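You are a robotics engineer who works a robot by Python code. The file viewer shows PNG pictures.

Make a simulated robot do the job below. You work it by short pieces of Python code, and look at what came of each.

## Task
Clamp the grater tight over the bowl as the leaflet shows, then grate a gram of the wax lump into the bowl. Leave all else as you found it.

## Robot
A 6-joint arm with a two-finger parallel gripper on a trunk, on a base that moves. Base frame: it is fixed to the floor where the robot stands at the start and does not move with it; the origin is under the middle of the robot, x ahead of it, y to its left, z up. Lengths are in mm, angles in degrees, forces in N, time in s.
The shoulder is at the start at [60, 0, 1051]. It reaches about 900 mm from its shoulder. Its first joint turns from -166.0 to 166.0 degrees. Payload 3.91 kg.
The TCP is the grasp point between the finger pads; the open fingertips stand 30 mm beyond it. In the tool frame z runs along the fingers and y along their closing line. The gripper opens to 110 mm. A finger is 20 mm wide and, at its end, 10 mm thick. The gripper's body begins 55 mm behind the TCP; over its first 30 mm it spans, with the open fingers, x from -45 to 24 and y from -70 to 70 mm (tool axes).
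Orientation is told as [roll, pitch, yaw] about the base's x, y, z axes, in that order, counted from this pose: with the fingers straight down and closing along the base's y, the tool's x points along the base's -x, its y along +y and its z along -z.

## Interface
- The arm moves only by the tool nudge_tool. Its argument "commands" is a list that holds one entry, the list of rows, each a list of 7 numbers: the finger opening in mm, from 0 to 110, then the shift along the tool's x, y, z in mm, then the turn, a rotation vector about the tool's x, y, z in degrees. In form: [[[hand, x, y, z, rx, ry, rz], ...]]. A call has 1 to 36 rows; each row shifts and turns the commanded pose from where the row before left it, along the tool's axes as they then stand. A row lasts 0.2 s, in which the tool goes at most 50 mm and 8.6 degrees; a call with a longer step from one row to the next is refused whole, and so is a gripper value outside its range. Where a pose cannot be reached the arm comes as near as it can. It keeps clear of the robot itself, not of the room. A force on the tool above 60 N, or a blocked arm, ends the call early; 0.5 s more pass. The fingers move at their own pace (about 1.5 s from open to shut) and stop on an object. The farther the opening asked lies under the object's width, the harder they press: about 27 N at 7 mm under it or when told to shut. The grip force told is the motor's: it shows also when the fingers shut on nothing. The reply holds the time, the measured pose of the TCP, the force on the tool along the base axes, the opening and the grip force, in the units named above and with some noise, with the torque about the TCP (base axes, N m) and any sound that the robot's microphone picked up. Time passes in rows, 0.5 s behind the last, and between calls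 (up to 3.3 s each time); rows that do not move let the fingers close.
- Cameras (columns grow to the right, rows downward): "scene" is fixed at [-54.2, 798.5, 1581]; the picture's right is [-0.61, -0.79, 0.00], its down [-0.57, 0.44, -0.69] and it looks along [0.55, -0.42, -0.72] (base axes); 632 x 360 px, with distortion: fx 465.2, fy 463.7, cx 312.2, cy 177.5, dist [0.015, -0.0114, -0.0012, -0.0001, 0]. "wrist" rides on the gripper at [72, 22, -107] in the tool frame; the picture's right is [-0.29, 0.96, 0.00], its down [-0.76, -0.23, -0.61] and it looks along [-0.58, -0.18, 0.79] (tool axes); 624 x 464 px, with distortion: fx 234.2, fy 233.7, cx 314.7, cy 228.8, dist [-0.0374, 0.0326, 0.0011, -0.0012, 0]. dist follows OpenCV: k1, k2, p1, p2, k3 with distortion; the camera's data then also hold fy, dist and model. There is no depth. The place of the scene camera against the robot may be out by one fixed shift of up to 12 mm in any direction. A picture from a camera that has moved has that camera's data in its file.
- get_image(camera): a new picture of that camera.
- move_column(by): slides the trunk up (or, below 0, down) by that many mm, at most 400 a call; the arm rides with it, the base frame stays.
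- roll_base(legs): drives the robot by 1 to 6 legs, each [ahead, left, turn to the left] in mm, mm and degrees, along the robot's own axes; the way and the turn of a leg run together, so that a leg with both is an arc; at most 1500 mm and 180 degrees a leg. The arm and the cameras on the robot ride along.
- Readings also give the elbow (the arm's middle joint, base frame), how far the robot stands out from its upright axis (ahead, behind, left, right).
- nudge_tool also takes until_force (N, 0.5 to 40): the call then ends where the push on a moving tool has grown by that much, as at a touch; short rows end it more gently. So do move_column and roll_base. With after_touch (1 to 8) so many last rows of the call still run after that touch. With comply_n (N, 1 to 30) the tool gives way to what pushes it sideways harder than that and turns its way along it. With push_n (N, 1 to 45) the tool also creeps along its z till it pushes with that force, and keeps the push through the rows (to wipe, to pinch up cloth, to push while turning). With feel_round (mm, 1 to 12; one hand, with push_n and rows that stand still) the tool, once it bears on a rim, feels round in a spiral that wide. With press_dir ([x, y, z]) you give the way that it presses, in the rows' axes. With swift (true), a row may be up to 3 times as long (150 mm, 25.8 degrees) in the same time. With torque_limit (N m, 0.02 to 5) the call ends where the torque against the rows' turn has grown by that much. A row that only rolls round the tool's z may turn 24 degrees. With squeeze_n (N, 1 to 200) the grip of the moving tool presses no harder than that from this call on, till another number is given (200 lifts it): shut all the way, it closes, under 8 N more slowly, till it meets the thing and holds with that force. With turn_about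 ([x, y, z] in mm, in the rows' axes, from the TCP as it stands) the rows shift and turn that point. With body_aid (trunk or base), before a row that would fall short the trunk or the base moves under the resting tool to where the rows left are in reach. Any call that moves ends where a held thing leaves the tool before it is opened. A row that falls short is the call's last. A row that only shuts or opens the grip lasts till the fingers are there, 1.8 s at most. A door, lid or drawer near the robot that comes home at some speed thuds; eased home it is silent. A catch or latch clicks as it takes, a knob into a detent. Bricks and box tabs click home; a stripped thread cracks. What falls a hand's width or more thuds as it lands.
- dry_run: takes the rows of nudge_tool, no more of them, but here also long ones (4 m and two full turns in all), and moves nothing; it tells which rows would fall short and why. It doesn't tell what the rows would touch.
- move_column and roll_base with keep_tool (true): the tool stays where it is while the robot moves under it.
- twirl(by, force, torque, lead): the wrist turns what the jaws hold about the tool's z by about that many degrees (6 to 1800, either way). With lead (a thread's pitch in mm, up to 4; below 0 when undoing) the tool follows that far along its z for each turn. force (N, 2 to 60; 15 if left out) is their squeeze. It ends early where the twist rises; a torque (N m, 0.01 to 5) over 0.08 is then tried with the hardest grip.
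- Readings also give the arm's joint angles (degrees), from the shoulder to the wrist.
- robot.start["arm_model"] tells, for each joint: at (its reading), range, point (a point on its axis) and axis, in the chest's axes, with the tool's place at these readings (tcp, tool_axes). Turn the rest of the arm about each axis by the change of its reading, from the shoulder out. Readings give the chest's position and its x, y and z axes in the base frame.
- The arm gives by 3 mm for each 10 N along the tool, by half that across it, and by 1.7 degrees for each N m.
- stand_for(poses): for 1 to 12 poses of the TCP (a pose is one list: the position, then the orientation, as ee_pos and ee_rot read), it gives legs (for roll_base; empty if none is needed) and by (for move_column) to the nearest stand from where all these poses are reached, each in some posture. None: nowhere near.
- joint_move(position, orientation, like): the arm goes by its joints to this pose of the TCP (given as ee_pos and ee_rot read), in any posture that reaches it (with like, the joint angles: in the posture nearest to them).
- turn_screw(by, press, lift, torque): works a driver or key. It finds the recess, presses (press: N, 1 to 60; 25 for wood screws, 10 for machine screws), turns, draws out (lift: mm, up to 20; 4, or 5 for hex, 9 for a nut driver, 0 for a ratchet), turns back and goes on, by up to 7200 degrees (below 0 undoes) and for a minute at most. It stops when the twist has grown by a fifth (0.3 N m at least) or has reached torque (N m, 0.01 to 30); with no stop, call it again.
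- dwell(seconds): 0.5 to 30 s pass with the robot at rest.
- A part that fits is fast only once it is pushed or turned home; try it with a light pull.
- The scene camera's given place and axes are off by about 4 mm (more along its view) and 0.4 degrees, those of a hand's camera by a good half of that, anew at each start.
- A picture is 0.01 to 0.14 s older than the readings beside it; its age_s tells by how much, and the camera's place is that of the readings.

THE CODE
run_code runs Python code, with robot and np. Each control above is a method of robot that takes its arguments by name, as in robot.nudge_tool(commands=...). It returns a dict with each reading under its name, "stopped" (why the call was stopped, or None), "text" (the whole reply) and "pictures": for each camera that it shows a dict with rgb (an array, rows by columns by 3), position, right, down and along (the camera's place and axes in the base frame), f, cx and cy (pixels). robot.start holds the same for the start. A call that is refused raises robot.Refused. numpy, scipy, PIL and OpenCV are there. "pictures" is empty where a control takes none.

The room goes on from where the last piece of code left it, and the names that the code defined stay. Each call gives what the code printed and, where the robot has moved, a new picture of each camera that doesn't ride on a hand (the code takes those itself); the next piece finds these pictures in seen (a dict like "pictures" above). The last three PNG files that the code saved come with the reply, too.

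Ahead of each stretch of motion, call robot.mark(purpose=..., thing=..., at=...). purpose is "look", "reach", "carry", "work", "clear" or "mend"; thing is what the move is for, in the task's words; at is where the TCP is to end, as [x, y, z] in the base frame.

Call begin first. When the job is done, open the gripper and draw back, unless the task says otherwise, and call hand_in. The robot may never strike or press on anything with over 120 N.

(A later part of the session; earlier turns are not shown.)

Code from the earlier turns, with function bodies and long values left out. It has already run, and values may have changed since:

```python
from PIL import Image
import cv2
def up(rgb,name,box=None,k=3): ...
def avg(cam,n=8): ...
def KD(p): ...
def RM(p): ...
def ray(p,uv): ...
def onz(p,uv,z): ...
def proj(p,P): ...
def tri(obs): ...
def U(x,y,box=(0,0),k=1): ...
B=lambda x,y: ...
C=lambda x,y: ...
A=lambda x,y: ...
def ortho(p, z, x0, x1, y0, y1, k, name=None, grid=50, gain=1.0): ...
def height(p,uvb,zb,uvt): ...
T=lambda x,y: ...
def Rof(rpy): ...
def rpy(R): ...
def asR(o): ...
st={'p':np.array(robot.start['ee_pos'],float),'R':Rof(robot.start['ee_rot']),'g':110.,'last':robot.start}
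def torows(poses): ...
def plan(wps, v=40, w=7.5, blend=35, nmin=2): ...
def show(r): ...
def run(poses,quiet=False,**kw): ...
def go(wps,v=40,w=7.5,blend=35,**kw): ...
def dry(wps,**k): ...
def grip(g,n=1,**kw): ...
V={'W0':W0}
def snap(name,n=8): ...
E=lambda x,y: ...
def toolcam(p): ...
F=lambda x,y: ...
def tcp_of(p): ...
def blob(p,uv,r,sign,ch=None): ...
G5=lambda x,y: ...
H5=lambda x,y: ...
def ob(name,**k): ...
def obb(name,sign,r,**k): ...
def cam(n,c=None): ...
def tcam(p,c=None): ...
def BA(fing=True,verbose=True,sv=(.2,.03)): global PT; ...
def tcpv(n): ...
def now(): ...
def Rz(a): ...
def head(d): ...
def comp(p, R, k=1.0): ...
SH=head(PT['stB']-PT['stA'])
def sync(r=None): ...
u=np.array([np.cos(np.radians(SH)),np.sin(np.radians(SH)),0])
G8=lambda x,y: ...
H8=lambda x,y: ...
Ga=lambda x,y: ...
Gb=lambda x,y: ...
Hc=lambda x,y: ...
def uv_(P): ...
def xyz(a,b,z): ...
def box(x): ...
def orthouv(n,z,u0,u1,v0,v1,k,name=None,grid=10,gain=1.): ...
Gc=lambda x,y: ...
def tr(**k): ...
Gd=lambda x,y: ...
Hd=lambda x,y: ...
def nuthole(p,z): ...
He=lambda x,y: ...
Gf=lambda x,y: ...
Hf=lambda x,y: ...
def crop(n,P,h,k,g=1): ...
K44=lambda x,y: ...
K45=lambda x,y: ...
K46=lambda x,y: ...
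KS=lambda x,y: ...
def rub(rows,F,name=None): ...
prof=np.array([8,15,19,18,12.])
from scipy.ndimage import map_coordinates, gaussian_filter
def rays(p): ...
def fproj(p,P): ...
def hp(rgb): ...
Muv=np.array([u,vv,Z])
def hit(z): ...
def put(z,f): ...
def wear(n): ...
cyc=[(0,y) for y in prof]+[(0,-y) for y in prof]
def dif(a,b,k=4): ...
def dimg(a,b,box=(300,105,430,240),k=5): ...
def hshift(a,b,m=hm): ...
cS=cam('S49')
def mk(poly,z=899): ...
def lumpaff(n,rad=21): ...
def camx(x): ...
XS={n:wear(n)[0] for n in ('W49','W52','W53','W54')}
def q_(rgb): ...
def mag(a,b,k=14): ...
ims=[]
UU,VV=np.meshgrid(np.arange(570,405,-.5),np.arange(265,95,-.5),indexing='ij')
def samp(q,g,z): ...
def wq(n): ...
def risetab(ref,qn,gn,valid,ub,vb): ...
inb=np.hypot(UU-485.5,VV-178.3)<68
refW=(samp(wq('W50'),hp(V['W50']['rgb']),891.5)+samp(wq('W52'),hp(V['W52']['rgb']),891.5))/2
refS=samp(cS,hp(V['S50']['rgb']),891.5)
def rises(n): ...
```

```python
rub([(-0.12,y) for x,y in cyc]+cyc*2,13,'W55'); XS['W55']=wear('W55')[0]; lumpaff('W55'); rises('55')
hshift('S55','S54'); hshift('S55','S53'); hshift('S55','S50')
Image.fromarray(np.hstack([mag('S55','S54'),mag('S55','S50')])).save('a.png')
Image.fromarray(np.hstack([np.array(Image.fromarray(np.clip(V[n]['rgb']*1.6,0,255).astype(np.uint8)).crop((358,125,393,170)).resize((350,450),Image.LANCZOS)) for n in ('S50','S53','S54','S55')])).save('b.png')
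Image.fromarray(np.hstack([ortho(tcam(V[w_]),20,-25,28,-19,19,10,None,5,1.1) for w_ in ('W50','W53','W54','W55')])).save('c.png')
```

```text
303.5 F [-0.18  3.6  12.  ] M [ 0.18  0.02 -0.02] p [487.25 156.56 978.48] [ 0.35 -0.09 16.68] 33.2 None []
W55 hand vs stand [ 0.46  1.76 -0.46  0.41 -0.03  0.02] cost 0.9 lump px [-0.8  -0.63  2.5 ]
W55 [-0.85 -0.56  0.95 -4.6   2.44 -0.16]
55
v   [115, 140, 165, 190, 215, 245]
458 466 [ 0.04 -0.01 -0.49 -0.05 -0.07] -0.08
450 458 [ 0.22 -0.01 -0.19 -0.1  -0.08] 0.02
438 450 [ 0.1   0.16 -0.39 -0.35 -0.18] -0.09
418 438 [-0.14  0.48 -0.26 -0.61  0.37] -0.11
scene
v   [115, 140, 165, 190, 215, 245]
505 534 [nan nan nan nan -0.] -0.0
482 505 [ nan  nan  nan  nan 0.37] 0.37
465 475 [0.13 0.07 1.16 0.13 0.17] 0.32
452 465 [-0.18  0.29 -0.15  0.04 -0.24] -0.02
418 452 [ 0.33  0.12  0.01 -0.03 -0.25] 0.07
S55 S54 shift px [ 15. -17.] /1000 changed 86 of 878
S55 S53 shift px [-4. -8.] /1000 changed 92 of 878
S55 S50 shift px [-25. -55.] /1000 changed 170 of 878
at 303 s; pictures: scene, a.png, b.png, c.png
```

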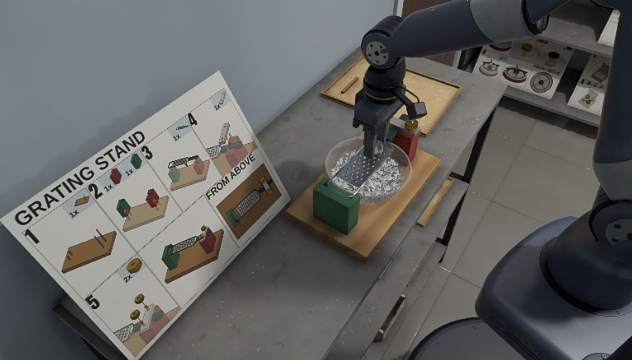

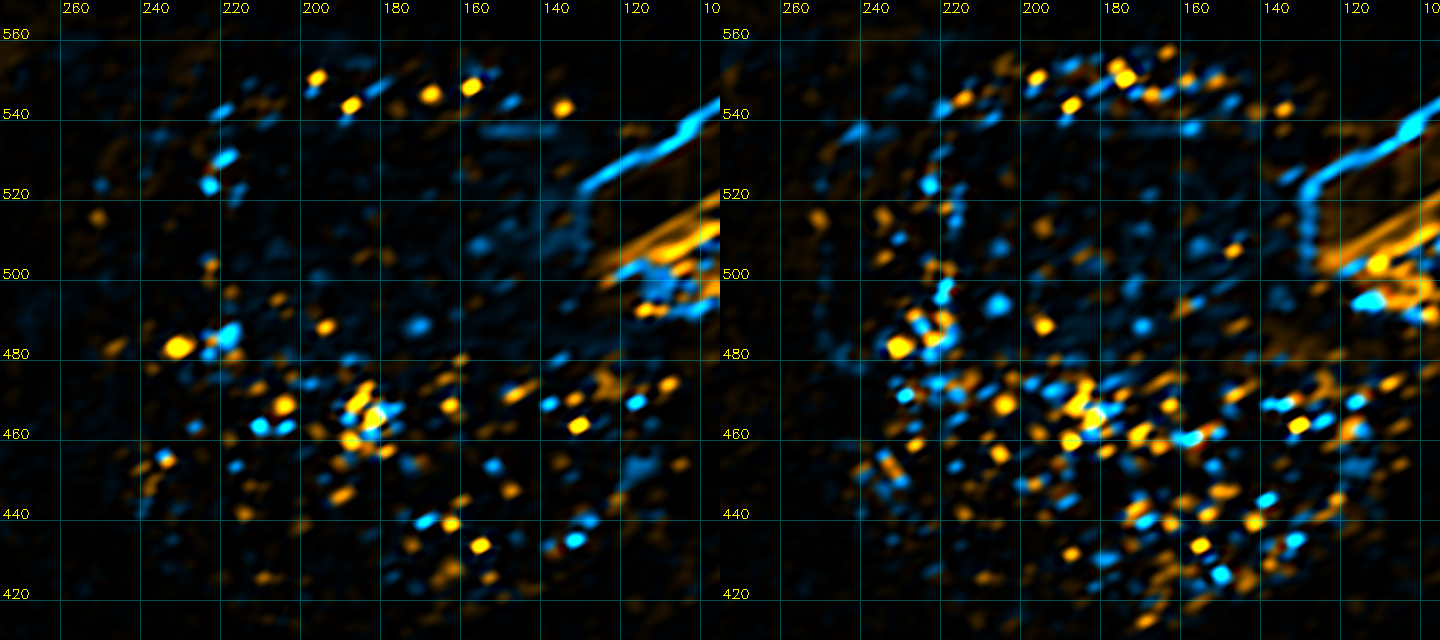

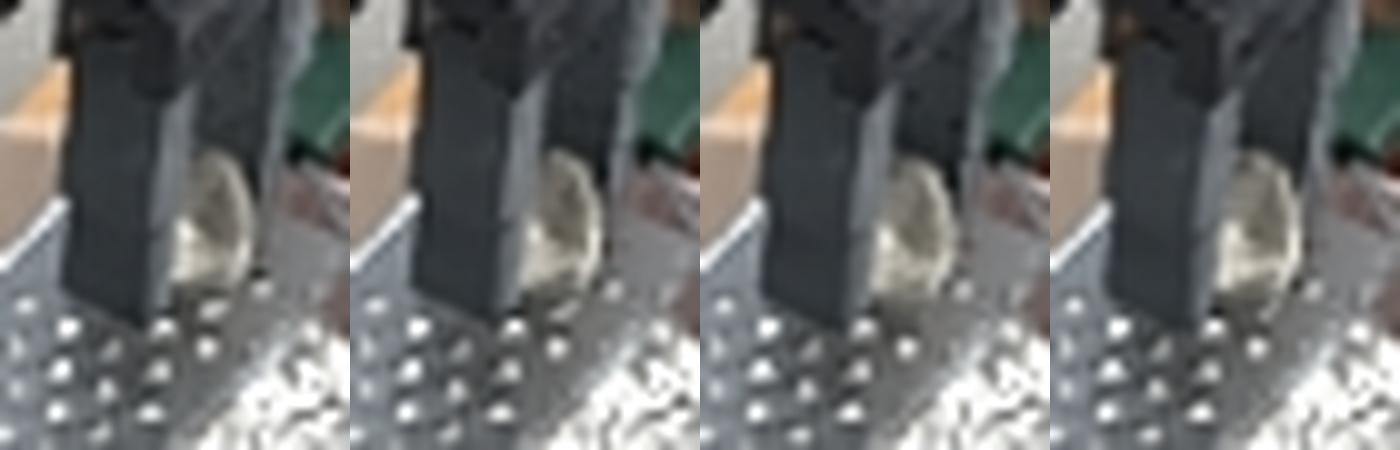

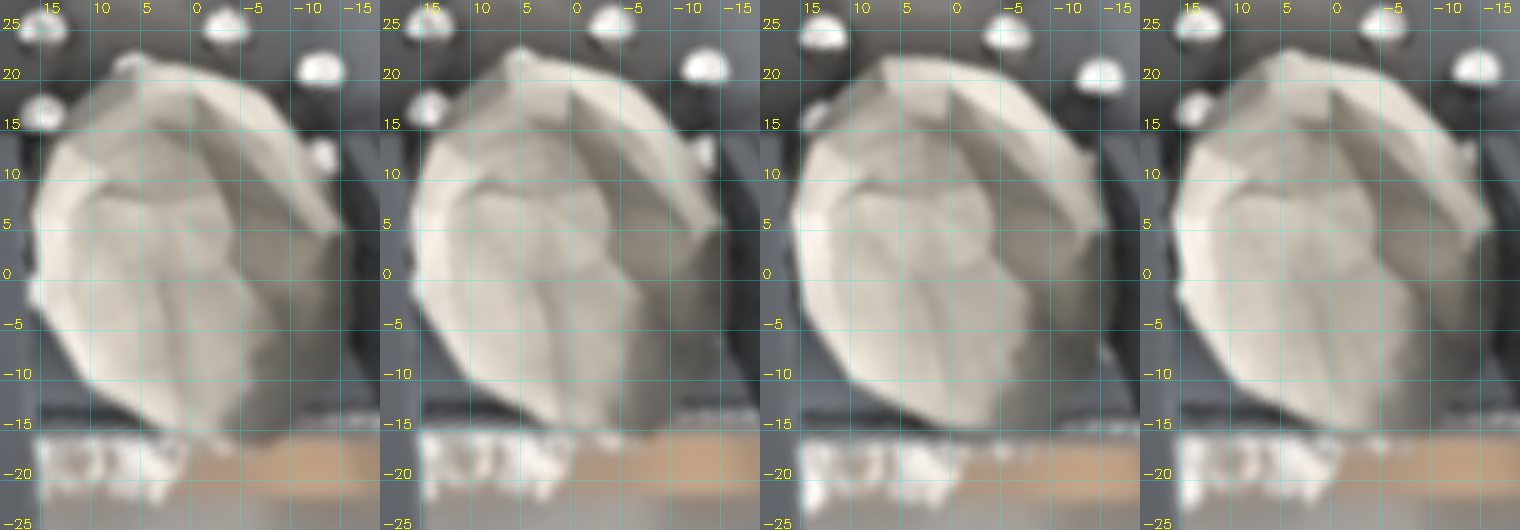

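```python
ims=[]
for n in ('W53','W54','W55'):
    q=wq(n); q['rgb']=(V[n]['rgb']-110)*2; ims.append(orthouv(q,891,437,472,160,210,13,grid=0).astype(float))
ims.append(128+2*(ims[2]-(ims[0]+ims[1])/2))
Image.fromarray(np.clip(np.vstack([np.hstack(ims[:2]),np.hstack(ims[2:])]),0,255).astype(np.uint8)).save('a.png')
ims=[]
for n in ('W50','W52','W53','W54','W55'):
    q=wq(n); q['rgb']=V[n]['rgb']; ims.append(gaussian_filter(orthouv(q,891,405,570,95,265,8,grid=0).astype(float),(3,3,0)))
Image.fromarray(np.clip(128+6*(ims[4]-(ims[0]+ims[1])/2),0,255).astype(np.uint8)).save('b.png')
Image.fromarray(np.hstack([np.array(Image.fromarray(np.clip(x*1.3,0,255).astype(np.uint8)).crop((335,150,400,205)).resize((715,605),Image.LANCZOS)) for x in (V['S50']['rgb'],V['S55']['rgb'])])).save('c.png')
```

```text
at 303 s; pictures: a.png, b.png, c.png
```

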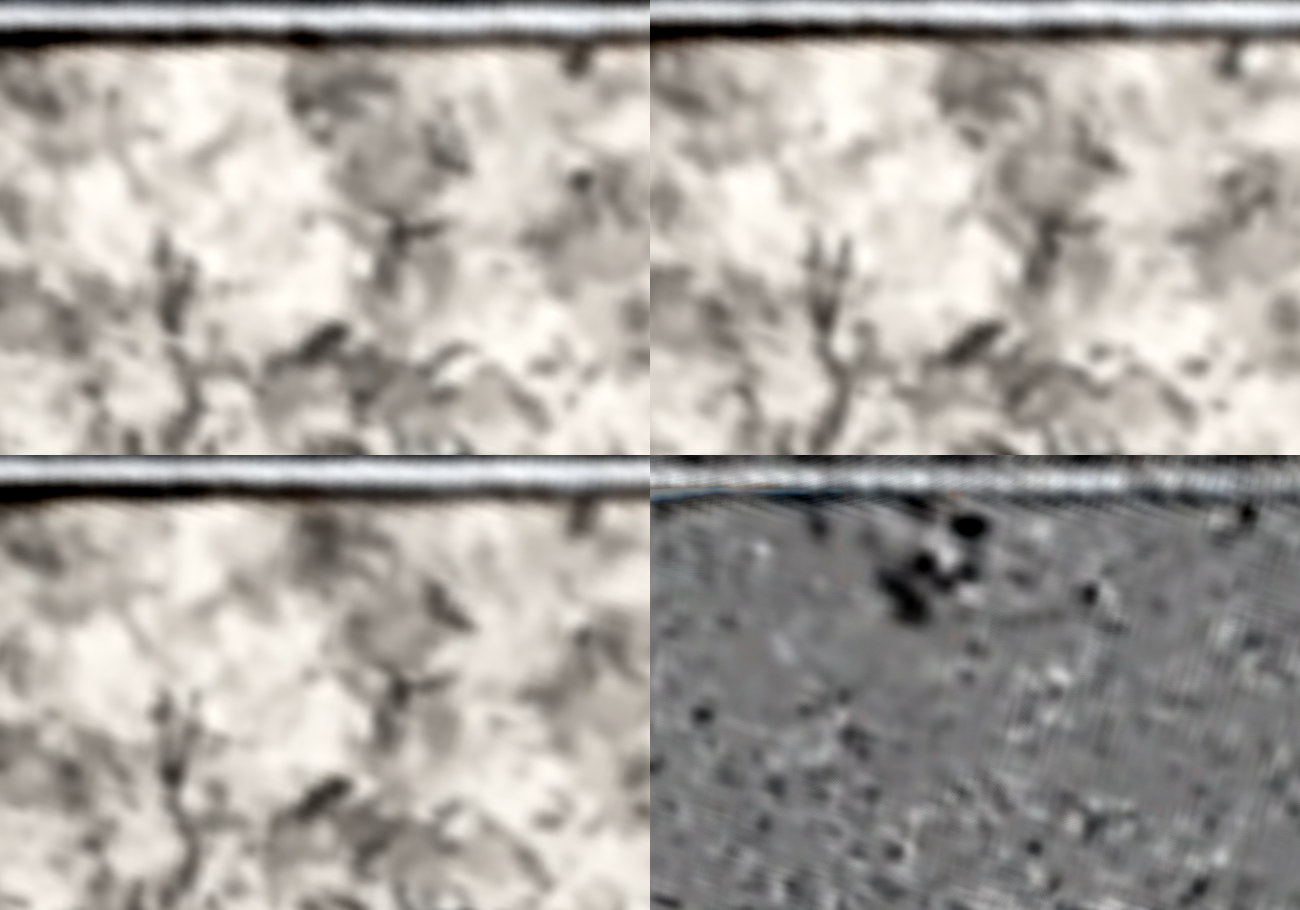

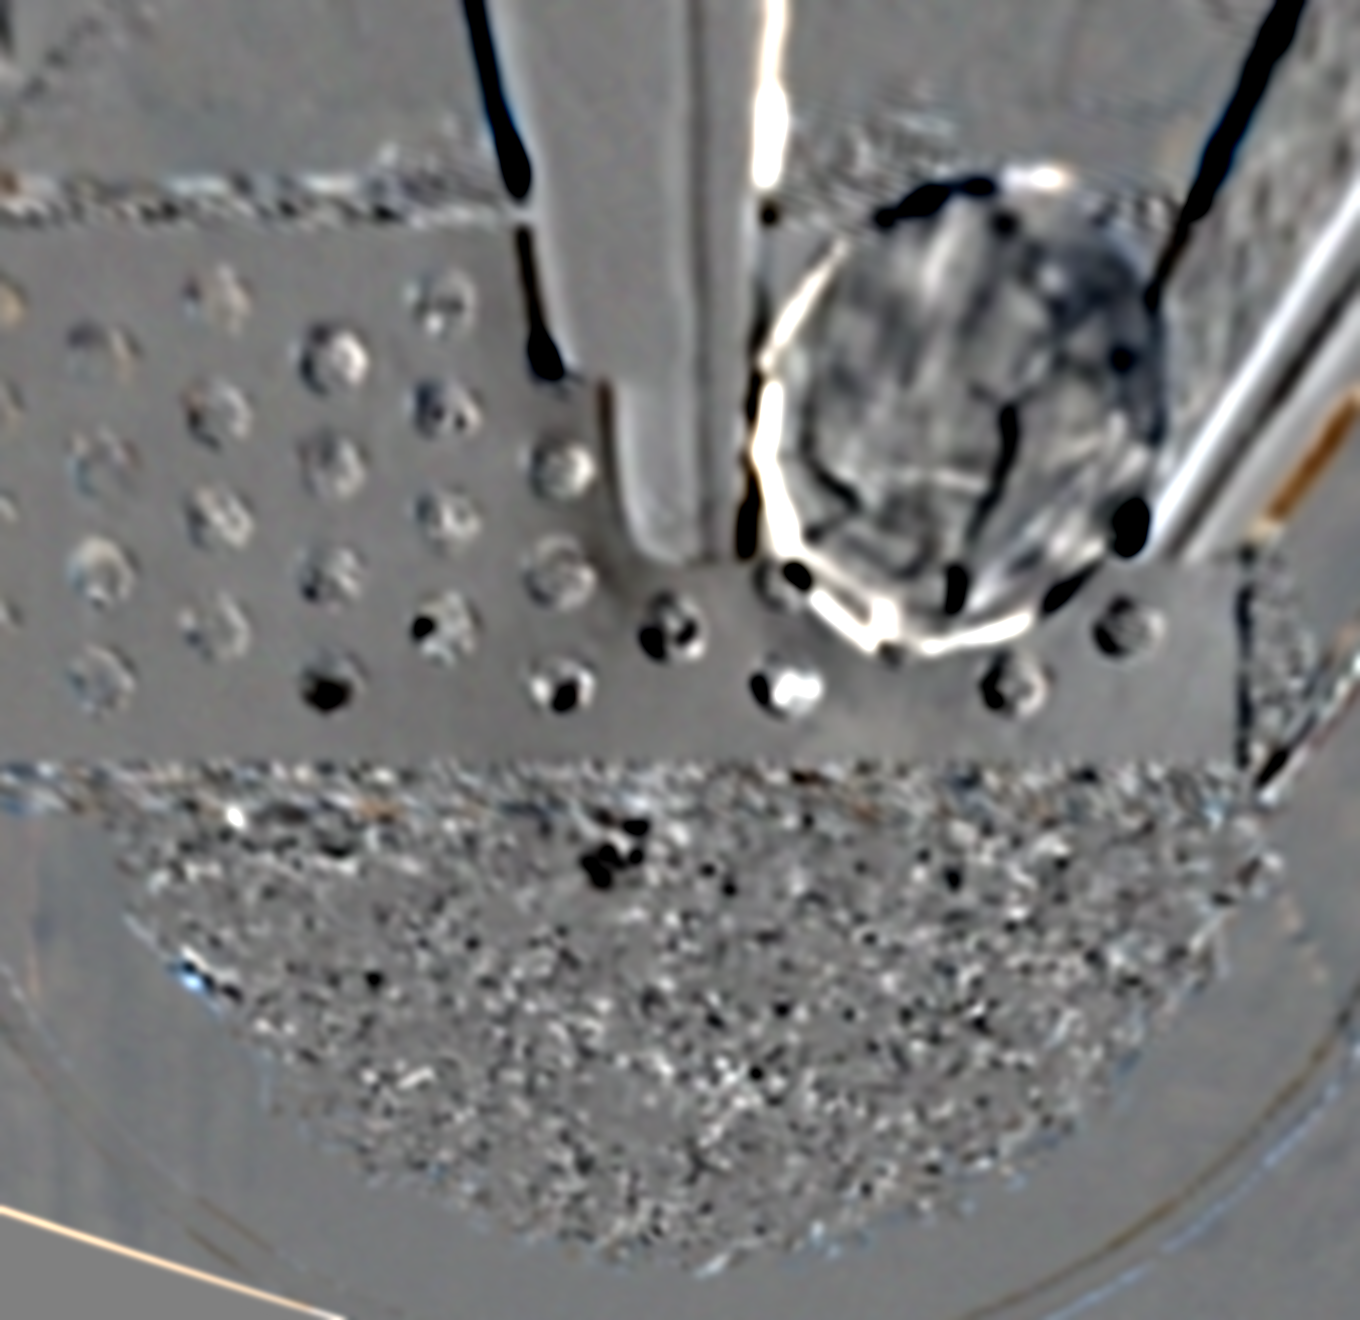

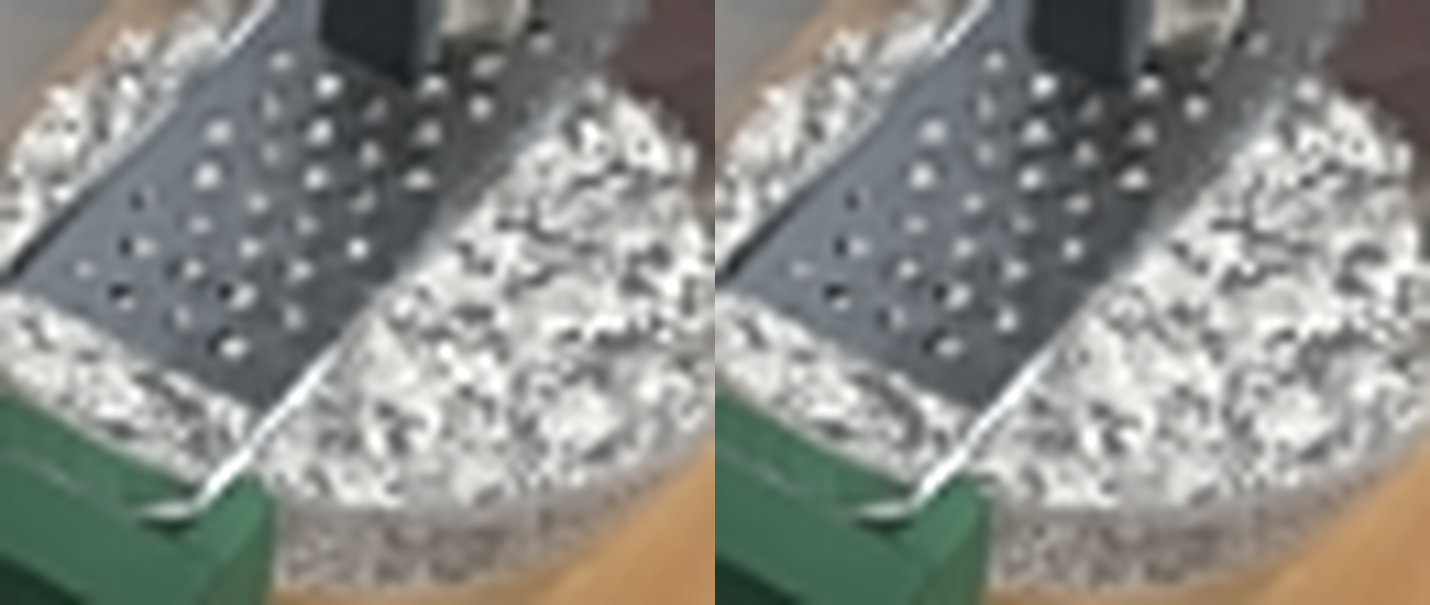

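```python
t,Q=now(); st['p']=xyz(486,155,975.5); st['R']=Rof([0,0,SH]); st['g']=10.
Rl=Rof([0,-31,SH])
wp=[(xyz(482,155,1000),Rof([0,-3,SH]),None),(xyz(425,152,1000),Rl,None)]
d_=robot.dry_run(commands=[torows(plan(wp,v=25,blend=12))])['text']; print(d_)
if 'every row' in d_:
    robot.mark(purpose='look',thing='grated wax in the bowl',at=list(xyz(425,190,1000)))
    r=go(wp,v=25,blend=12,quiet=True); print(r['opening'],r['stopped'],uv_(now()[0]),rpy(now()[1]))
    W56=snap('W56',20)
    r=go([(xyz(425,195,1000),Rl,None)],v=25,quiet=True); print(r['opening'],r['stopped'],uv_(now()[0]),rpy(now()[1]))
    W57=snap('W57',20); V['S57']=avg('scene',16)
    up(W56['rgb'],'a.png',None,2.5)
    Image.fromarray(np.vstack([orthouv(dict(cam(n),rgb=(V[n]['rgb']-90)*1.7),893,440,520,105,255,9,grid=0) for n in ('W56','W57')])).save('b.png')
    Image.fromarray(np.vstack([orthouv(dict(cam(n),rgb=(V[n]['rgb']-90)*1.7),893,440,520,105,255,9,grid=0) for n in ('W10','W6')])).save('c.png')
```

```text
every row is in reach
33.2 None [ 424.39  152.07 1000.38] [  0.09 -30.99  16.84]
33.2 None [425.44 195.61 998.57] [  0.01 -31.02  16.78]
at 307 s; pictures: scene, a.png, b.png, c.png
```

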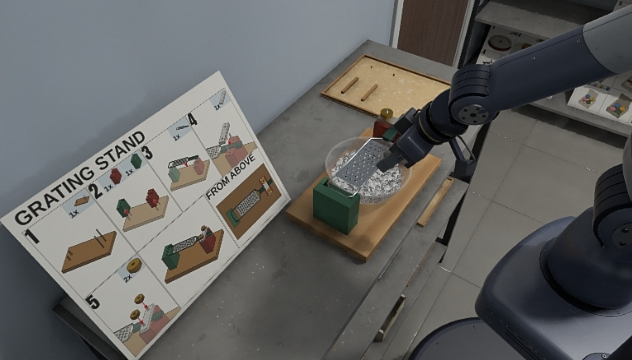

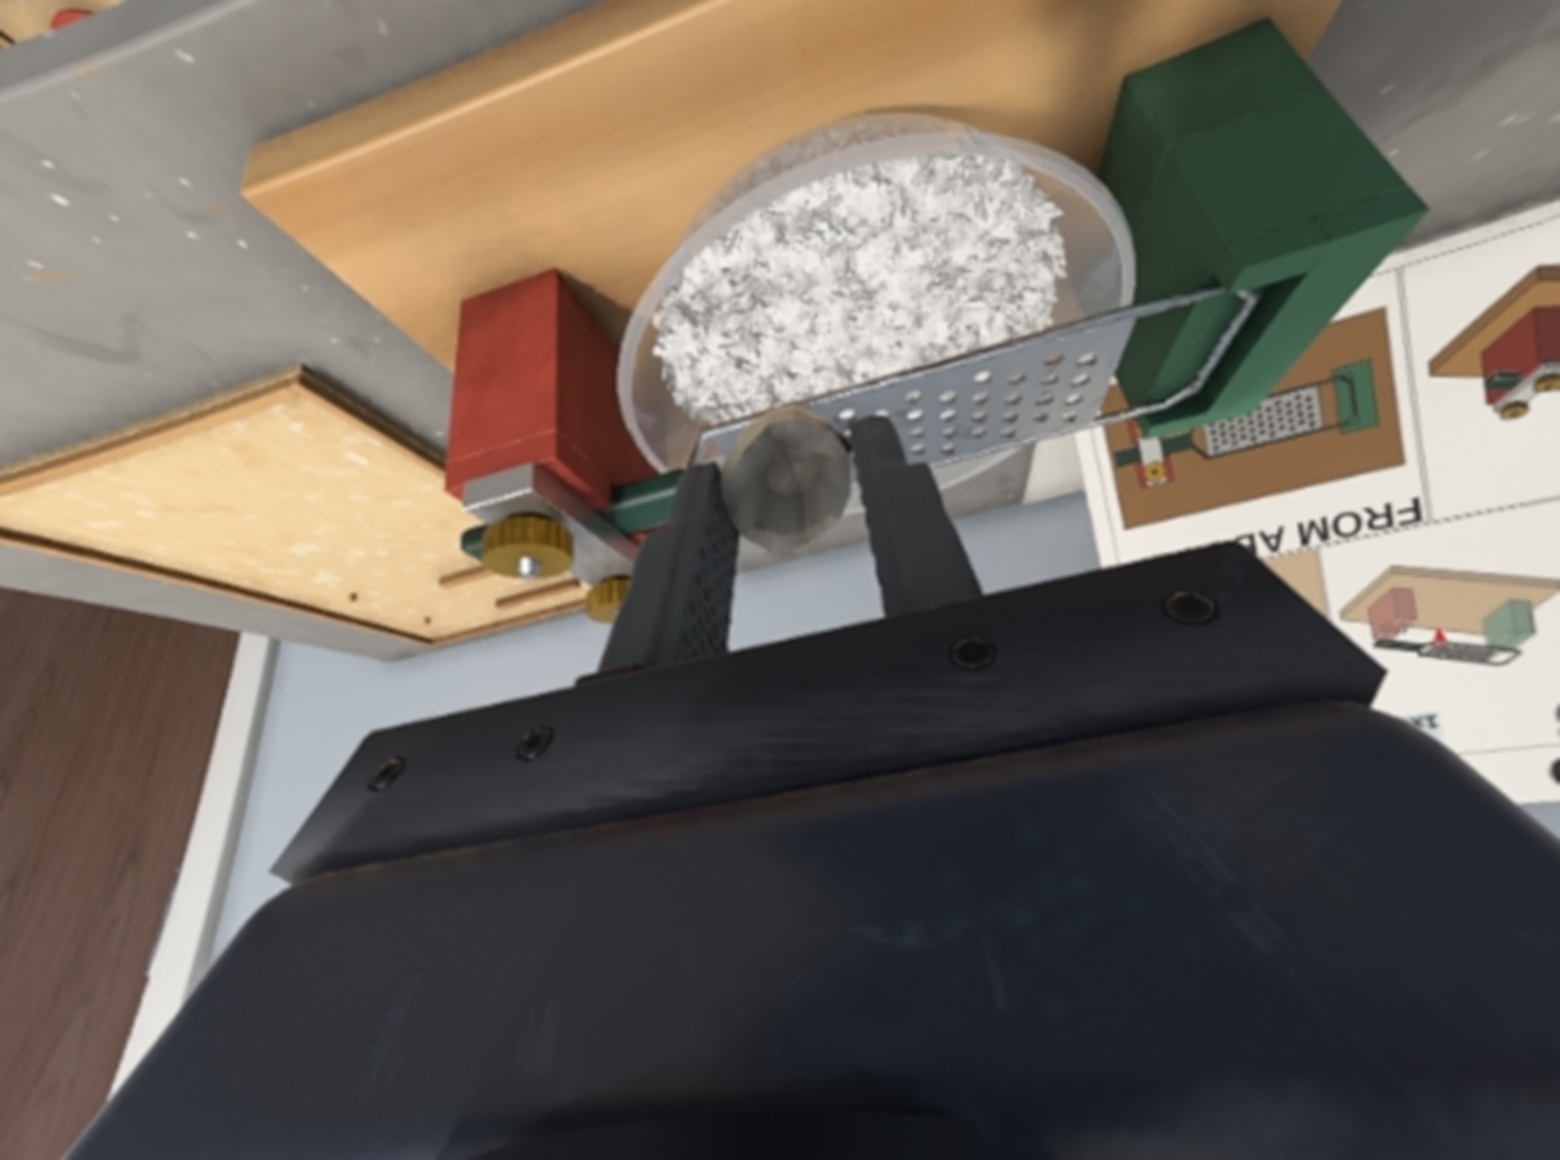

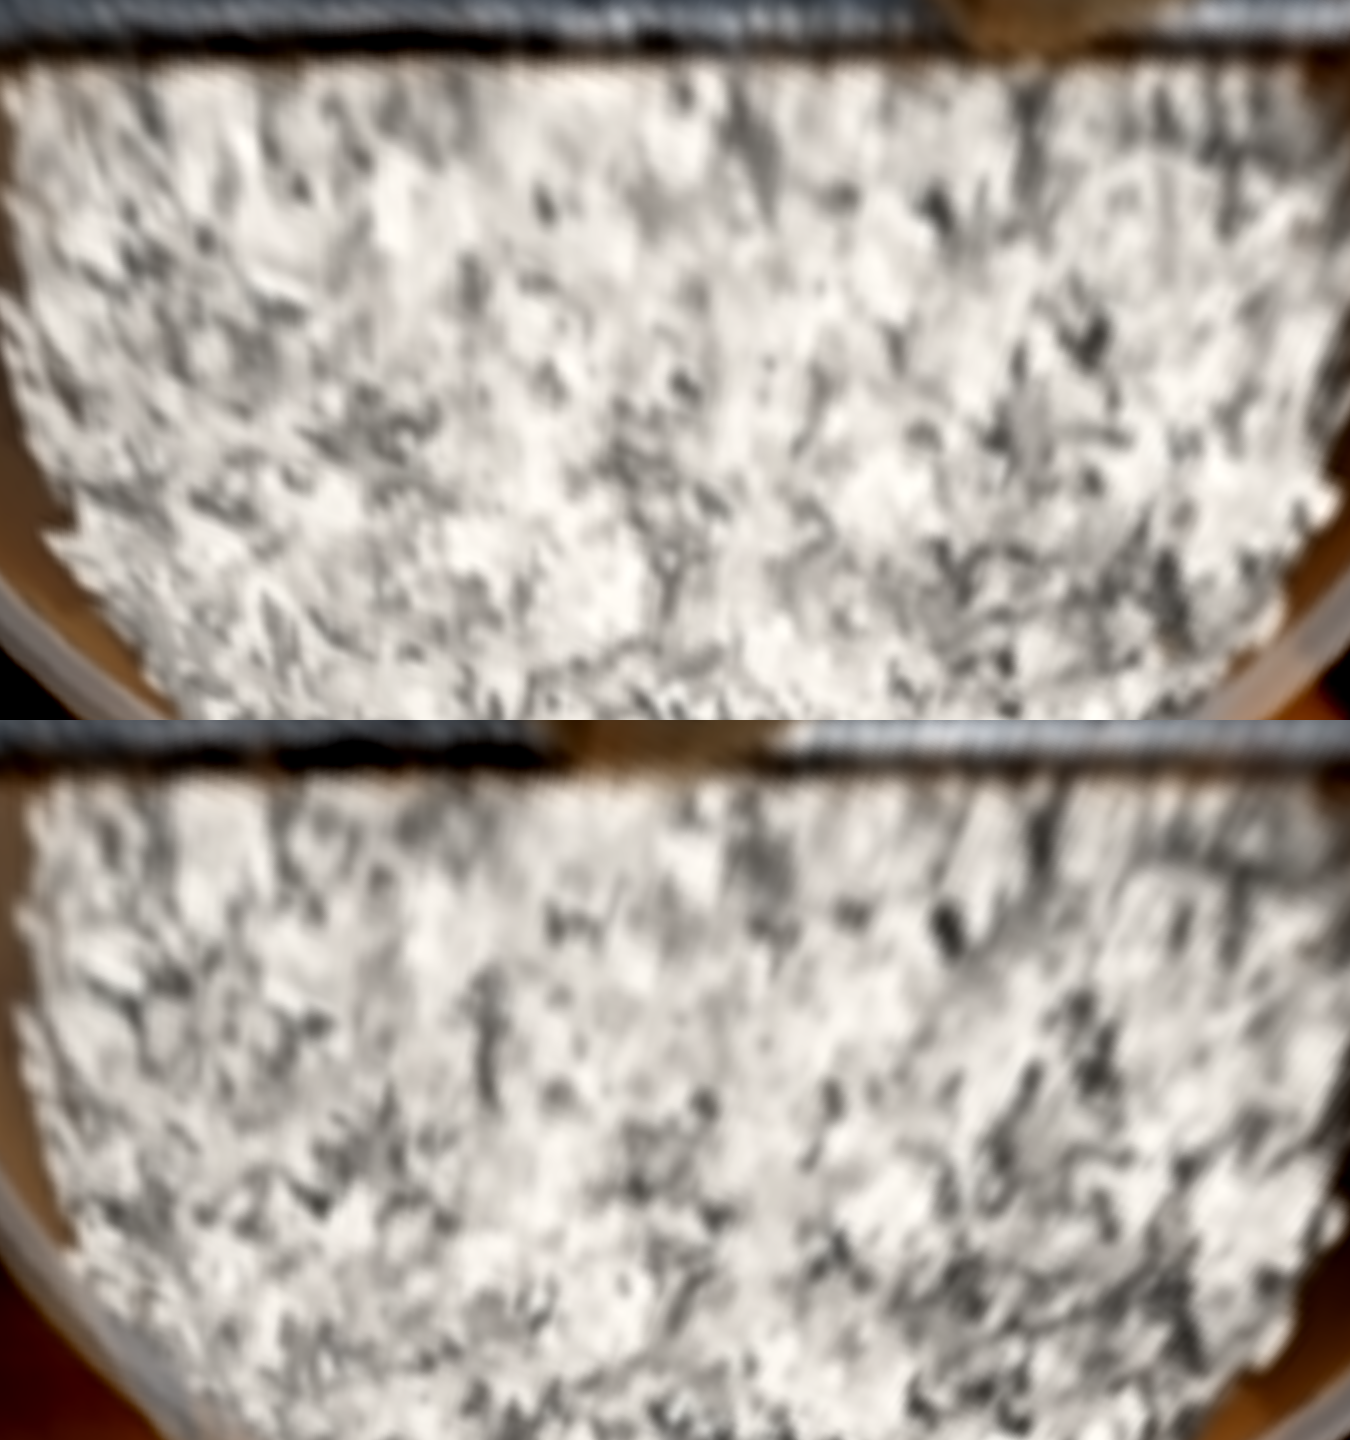

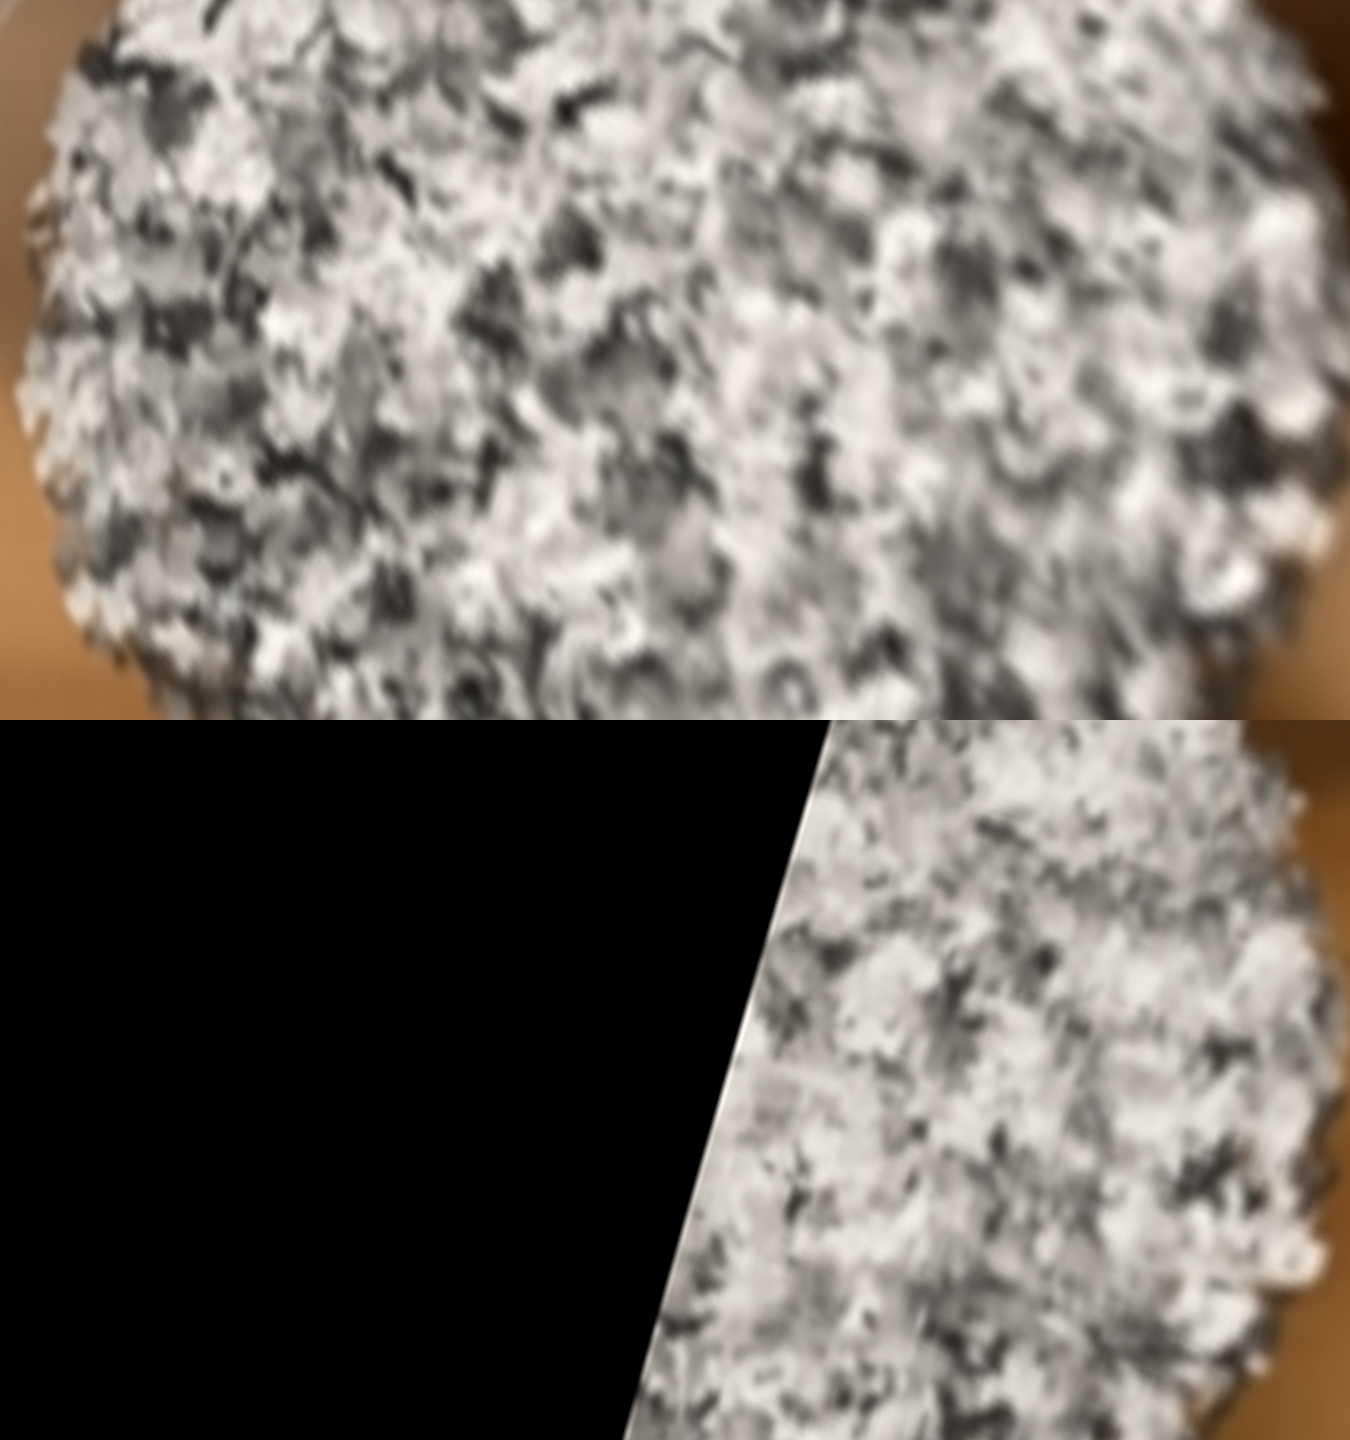

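```python
def bp(rgb,s1=.9,s2=5):
    g=np.log(rgb.mean(2)+10); return gaussian_filter(g,s1)-gaussian_filter(g,s2)
def stereo(a,b,du=0,sig=7,zs=np.arange(880,916,.5),ca=None,cb=None):
    qa,qb=ca or cam(a),cb or cam(b); ga,gb=bp(V[a]['rgb']),bp(V[b]['rgb']); A_=samp(qa,ga,893); oa=Muv@qa['position']; out=[]
    qb=dict(qb); qb['position']=qb['position']+du*u
    P0=np.c_[UU.ravel(),VV.ravel(),np.full(UU.size,893.)]
    for z in zs:
        P=oa+(P0-oa)*((z-oa[2])/(893-oa[2])); c=fproj(qb,P@Muv); B_=map_coordinates(gb,[c[:,1],c[:,0]],order=3).reshape(UU.shape)
        f=lambda x:gaussian_filter(x,sig); out.append(f(A_*B_)/np.sqrt(f(A_*A_)*f(B_*B_)+1e-12))
    out=np.array(out); return zs[out.argmax(0)],out.max(0),out
val=inb&(UU<508)&(UU>440)
print([(d,round(stereo('W56','W57',d,zs=np.arange(884,910,1.5))[1][val].mean(),3)) for d in (-1.5,-.75,0,.75,1.5)])
zz,cc,vol=stereo('W56','W57',0)
print('v   ',list(range(240,115,-10)))
for a0 in range(505,435,-5): print(a0,[int(round(np.median(zz[(abs(UU-a0)<2.5)&(abs(VV-b0)<5)]))) -890 for b0 in range(240,115,-10)])
col=cv2.applyColorMap(np.clip((zz-886)*12,0,255).astype(np.uint8),cv2.COLORMAP_JET)[...,::-1]*val[...,None]; up(col,'a.png',None,3)
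```

```text
[(-1.5, np.float64(0.771)), (-0.75, np.float64(0.844)), (0, np.float64(0.845)), (0.75, np.float64(0.776)), (1.5, np.float64(0.659))]
v    [240, 230, 220, 210, 200, 190, 180, 170, 160, 150, 140, 130, 120]
505 [7, 8, 8, 12, 10, 8, 8, 8, 8, 8, 7, 8, 8]
500 [7, 8, 10, 14, 10, 10, 8, 7, 8, 7, 6, 7, 6]
495 [10, 10, 12, 14, 9, 12, 10, 7, 8, 6, 4, 6, 5]
490 [12, 13, 14, 11, 10, 12, 11, 10, 8, 6, 5, 6, 6]
485 [12, 14, 12, 10, 10, 10, 10, 9, 6, 6, 6, 5, 6]
480 [12, 13, 10, 9, 10, 9, 10, 7, 6, 6, 6, 4, 6]
475 [10, 11, 8, 8, 9, 8, 10, 6, 5, 4, 4, 4, 8]
470 [8, 8, 8, 6, 8, 8, 8, 6, 6, 5, 4, 4, 6]
465 [6, 8, 10, 6, 6, 8, 7, 6, 8, 6, 6, 6, 6]
460 [6, 9, 9, 8, 7, 8, 7, 6, 9, 7, 6, 7, 7]
455 [4, 8, 9, 10, 8, 7, 6, 8, 8, 6, 6, 6, 6]
450 [-10, 9, 9, 8, 8, 6, 6, 8, 7, 7, 7, 6, 6]
445 [-10, 8, 8, 7, 8, 7, 9, 8, 8, 8, 7, 4, 6]
440 [26, 8, 6, 6, 8, 7, 9, 6, 7, 8, 6, 3, 26]
at 307 s; pictures: a.png
```

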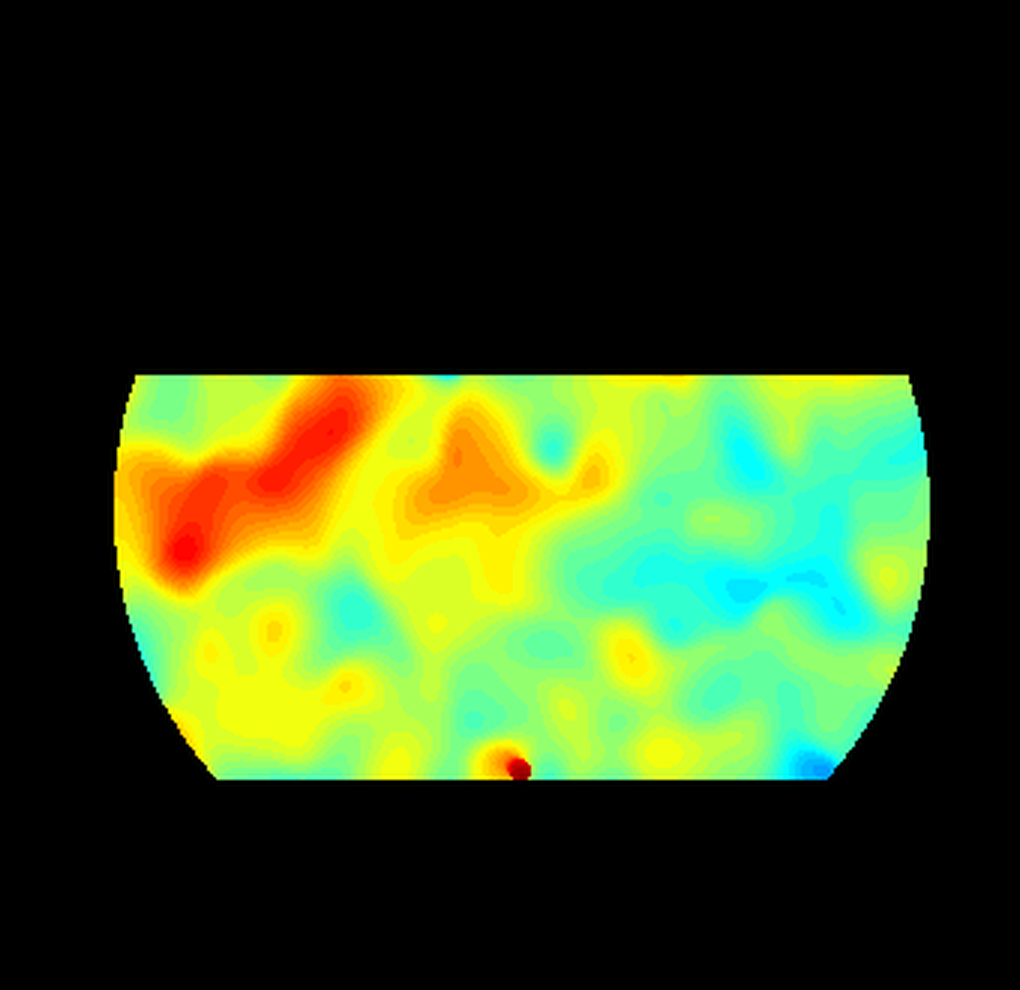

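```python
zz,cc,vol=stereo('W56','W57',-.37,sig=5)
base=val&((UU<468)&(UU>444)|(VV<145))&(cc>.75)&(abs(zz-897)<5)
Aa=np.c_[np.ones(base.sum()),UU[base]-486,VV[base]-180]; co=np.linalg.lstsq(Aa,zz[base],rcond=None)[0]; hh_=zz-(co[0]+co[1]*(UU-486)+co[2]*(VV-180)); print(co,hh_[base].std())
for v1 in (225,245):
    k=val&(UU>470)&(VV>145)&(VV<v1); print(v1,'ridge cm3',np.clip(hh_,-4,10)[k].sum()*.25/1000)
# true-position picture of W57/W56 against the old picture
q=cam('W56'); oa=Muv@q['position']; zt_=gaussian_filter(np.clip(hh_,-4,10),3)+892.5
P0=np.stack([UU,VV,np.full(UU.shape,893.)],-1); P=oa+(P0-oa)*((zt_-oa[2])/(893-oa[2]))[...,None]
A_=samp(q,bp(V['W56']['rgb'],1.1,7),893); best=(-1,)
g10=bp(V['W10']['rgb'],1.3,7)
for du in np.arange(-4,4.1,1):
  for dv in np.arange(-4,4.1,1):
    c=fproj(cam('W10'),(P.reshape(-1,3)+[du,dv,0])@Muv); B_=map_coordinates(g10,[c[:,1],c[:,0]],order=1).reshape(UU.shape); s_=np.corrcoef(A_[base],B_[base])[0,1]
    if s_>best[0]: best=(s_,du,dv,B_)
print(best[:3]); B_=best[3]
for a0 in range(500,440,-10): print(a0,[round(np.corrcoef(A_[k],B_[k])[0,1],1) for b0 in range(235,115,-15) for k in [(abs(UU-a0)<7)&(abs(VV-b0)<10)]])
col=cv2.applyColorMap(np.clip((hh_+5)*18,0,255).astype(np.uint8),cv2.COLORMAP_JET)[...,::-1]*val[...,None]
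up(np.vstack([x[115:270] for x in (col,np.dstack([128+A_*900]*3),np.dstack([128+B_*500]*3))]),'a.png',None,3)
```

```text
[897.    -0.01   0.02] 1.5024001042007045
225 ridge cm3 5.269086301355075
245 ridge cm3 6.810488562092865
(np.float64(0.4121117835997174), np.float64(-4.0), np.float64(-1.0))
500 [np.float64(0.5), np.float64(0.4), np.float64(0.2), np.float64(0.3), np.float64(0.4), np.float64(0.2), np.float64(0.3), np.float64(0.3)]
490 [np.float64(0.2), np.float64(0.2), np.float64(0.5), np.float64(-0.2), np.float64(-0.2), np.float64(0.6), np.float64(0.5), np.float64(0.0)]
480 [np.float64(0.1), np.float64(0.3), np.float64(0.4), np.float64(0.2), np.float64(0.1), np.float64(0.3), np.float64(0.5), np.float64(0.0)]
470 [np.float64(-0.0), np.float64(0.5), np.float64(0.5), np.float64(0.7), np.float64(0.6), np.float64(0.6), np.float64(0.4), np.float64(0.2)]
460 [np.float64(-0.0), np.float64(0.6), np.float64(0.7), np.float64(0.8), np.float64(0.7), np.float64(0.6), np.float64(0.5), np.float64(0.7)]
450 [np.float64(-0.1), np.float64(0.3), np.float64(0.3), np.float64(0.7), np.float64(0.5), np.float64(0.4), np.float64(0.7), np.float64(0.6)]
at 307 s; pictures: a.png
```

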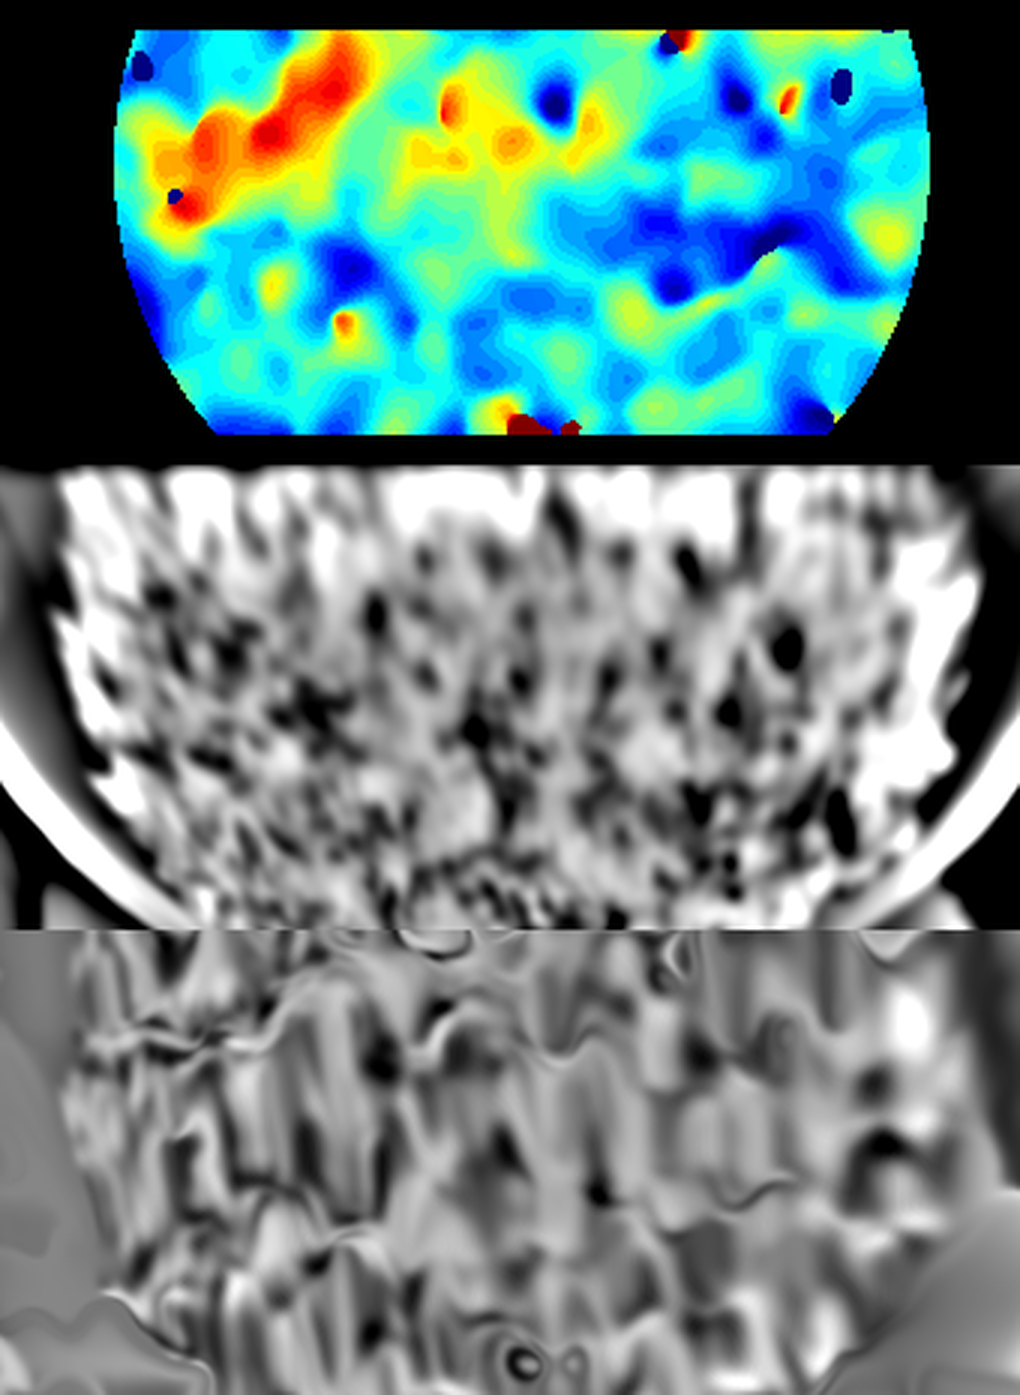

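```python
robot.mark(purpose='carry',thing='wax lump',at=list(xyz(486,224,978)))
Rv=Rof([0,0,SH])
r=go([(xyz(481,222,1003),Rof([0,-2,SH]),None),(xyz(485.5,223.5,986),Rv,None)],v=25,blend=10,quiet=True)
r=go([(xyz(485.5,223.5,972),None,None)],v=4,until_force=3,quiet=True); print(r['stopped'],r['opening'],uv_(now()[0]))
robot.mark(purpose='work',thing='wax lump',at=list(xyz(486,224,978)))
cyc2=[(0,-y) for y in prof]+[(0,y) for y in prof]
for i,n in enumerate(('W58','W59','W60')):
    r=rub(cyc2*3,12,n); lumpaff(n); p=uv_(now()[0])
    if r['stopped'] or not 31<r['opening']<35.5 or p[2]<974 or abs(p[0]-486)>4: break
up(V[n]['rgb'],'a.png',(170,20,430,250),5)
Image.fromarray(np.hstack([mag('S59','S58'),mag('S'+n[1:],'S59')])).save('b.png')
```

```text
stopped in row 5: the force on the tool changed by as much as was asked; the commanded pose now lies on the row's line, as far along as the tool got 33.2 [484.52 223.49 979.14]
317.0 F [-0.01 -6.68 10.9 ] M [-0.13  0.04  0.03] p [484.44 221.12 979.78] [-0.44 -0.01 16.85] 33.2 None []
W58 [-0.85 -0.97  0.88 -2.89  2.46 -4.42]
323.5 F [-0.78 -4.36 13.9 ] M [-0.15  0.06  0.  ] p [486.81 219.64 979.3 ] [-0.3   0.01 16.87] 33.2 None []
W59 [-0.83 -0.9   0.74 -2.88  2.39 -4.08]
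329.9 F [-1.38 -6.37 12.2 ] M [-0.14  0.06  0.03] p [485.28 220.12 979.16] [-0.45  0.17 16.84] 33.2 None []
W60 [-0.81 -0.87  0.69 -2.79  2.43 -3.85]
at 330 s; pictures: scene, a.png, b.png
```

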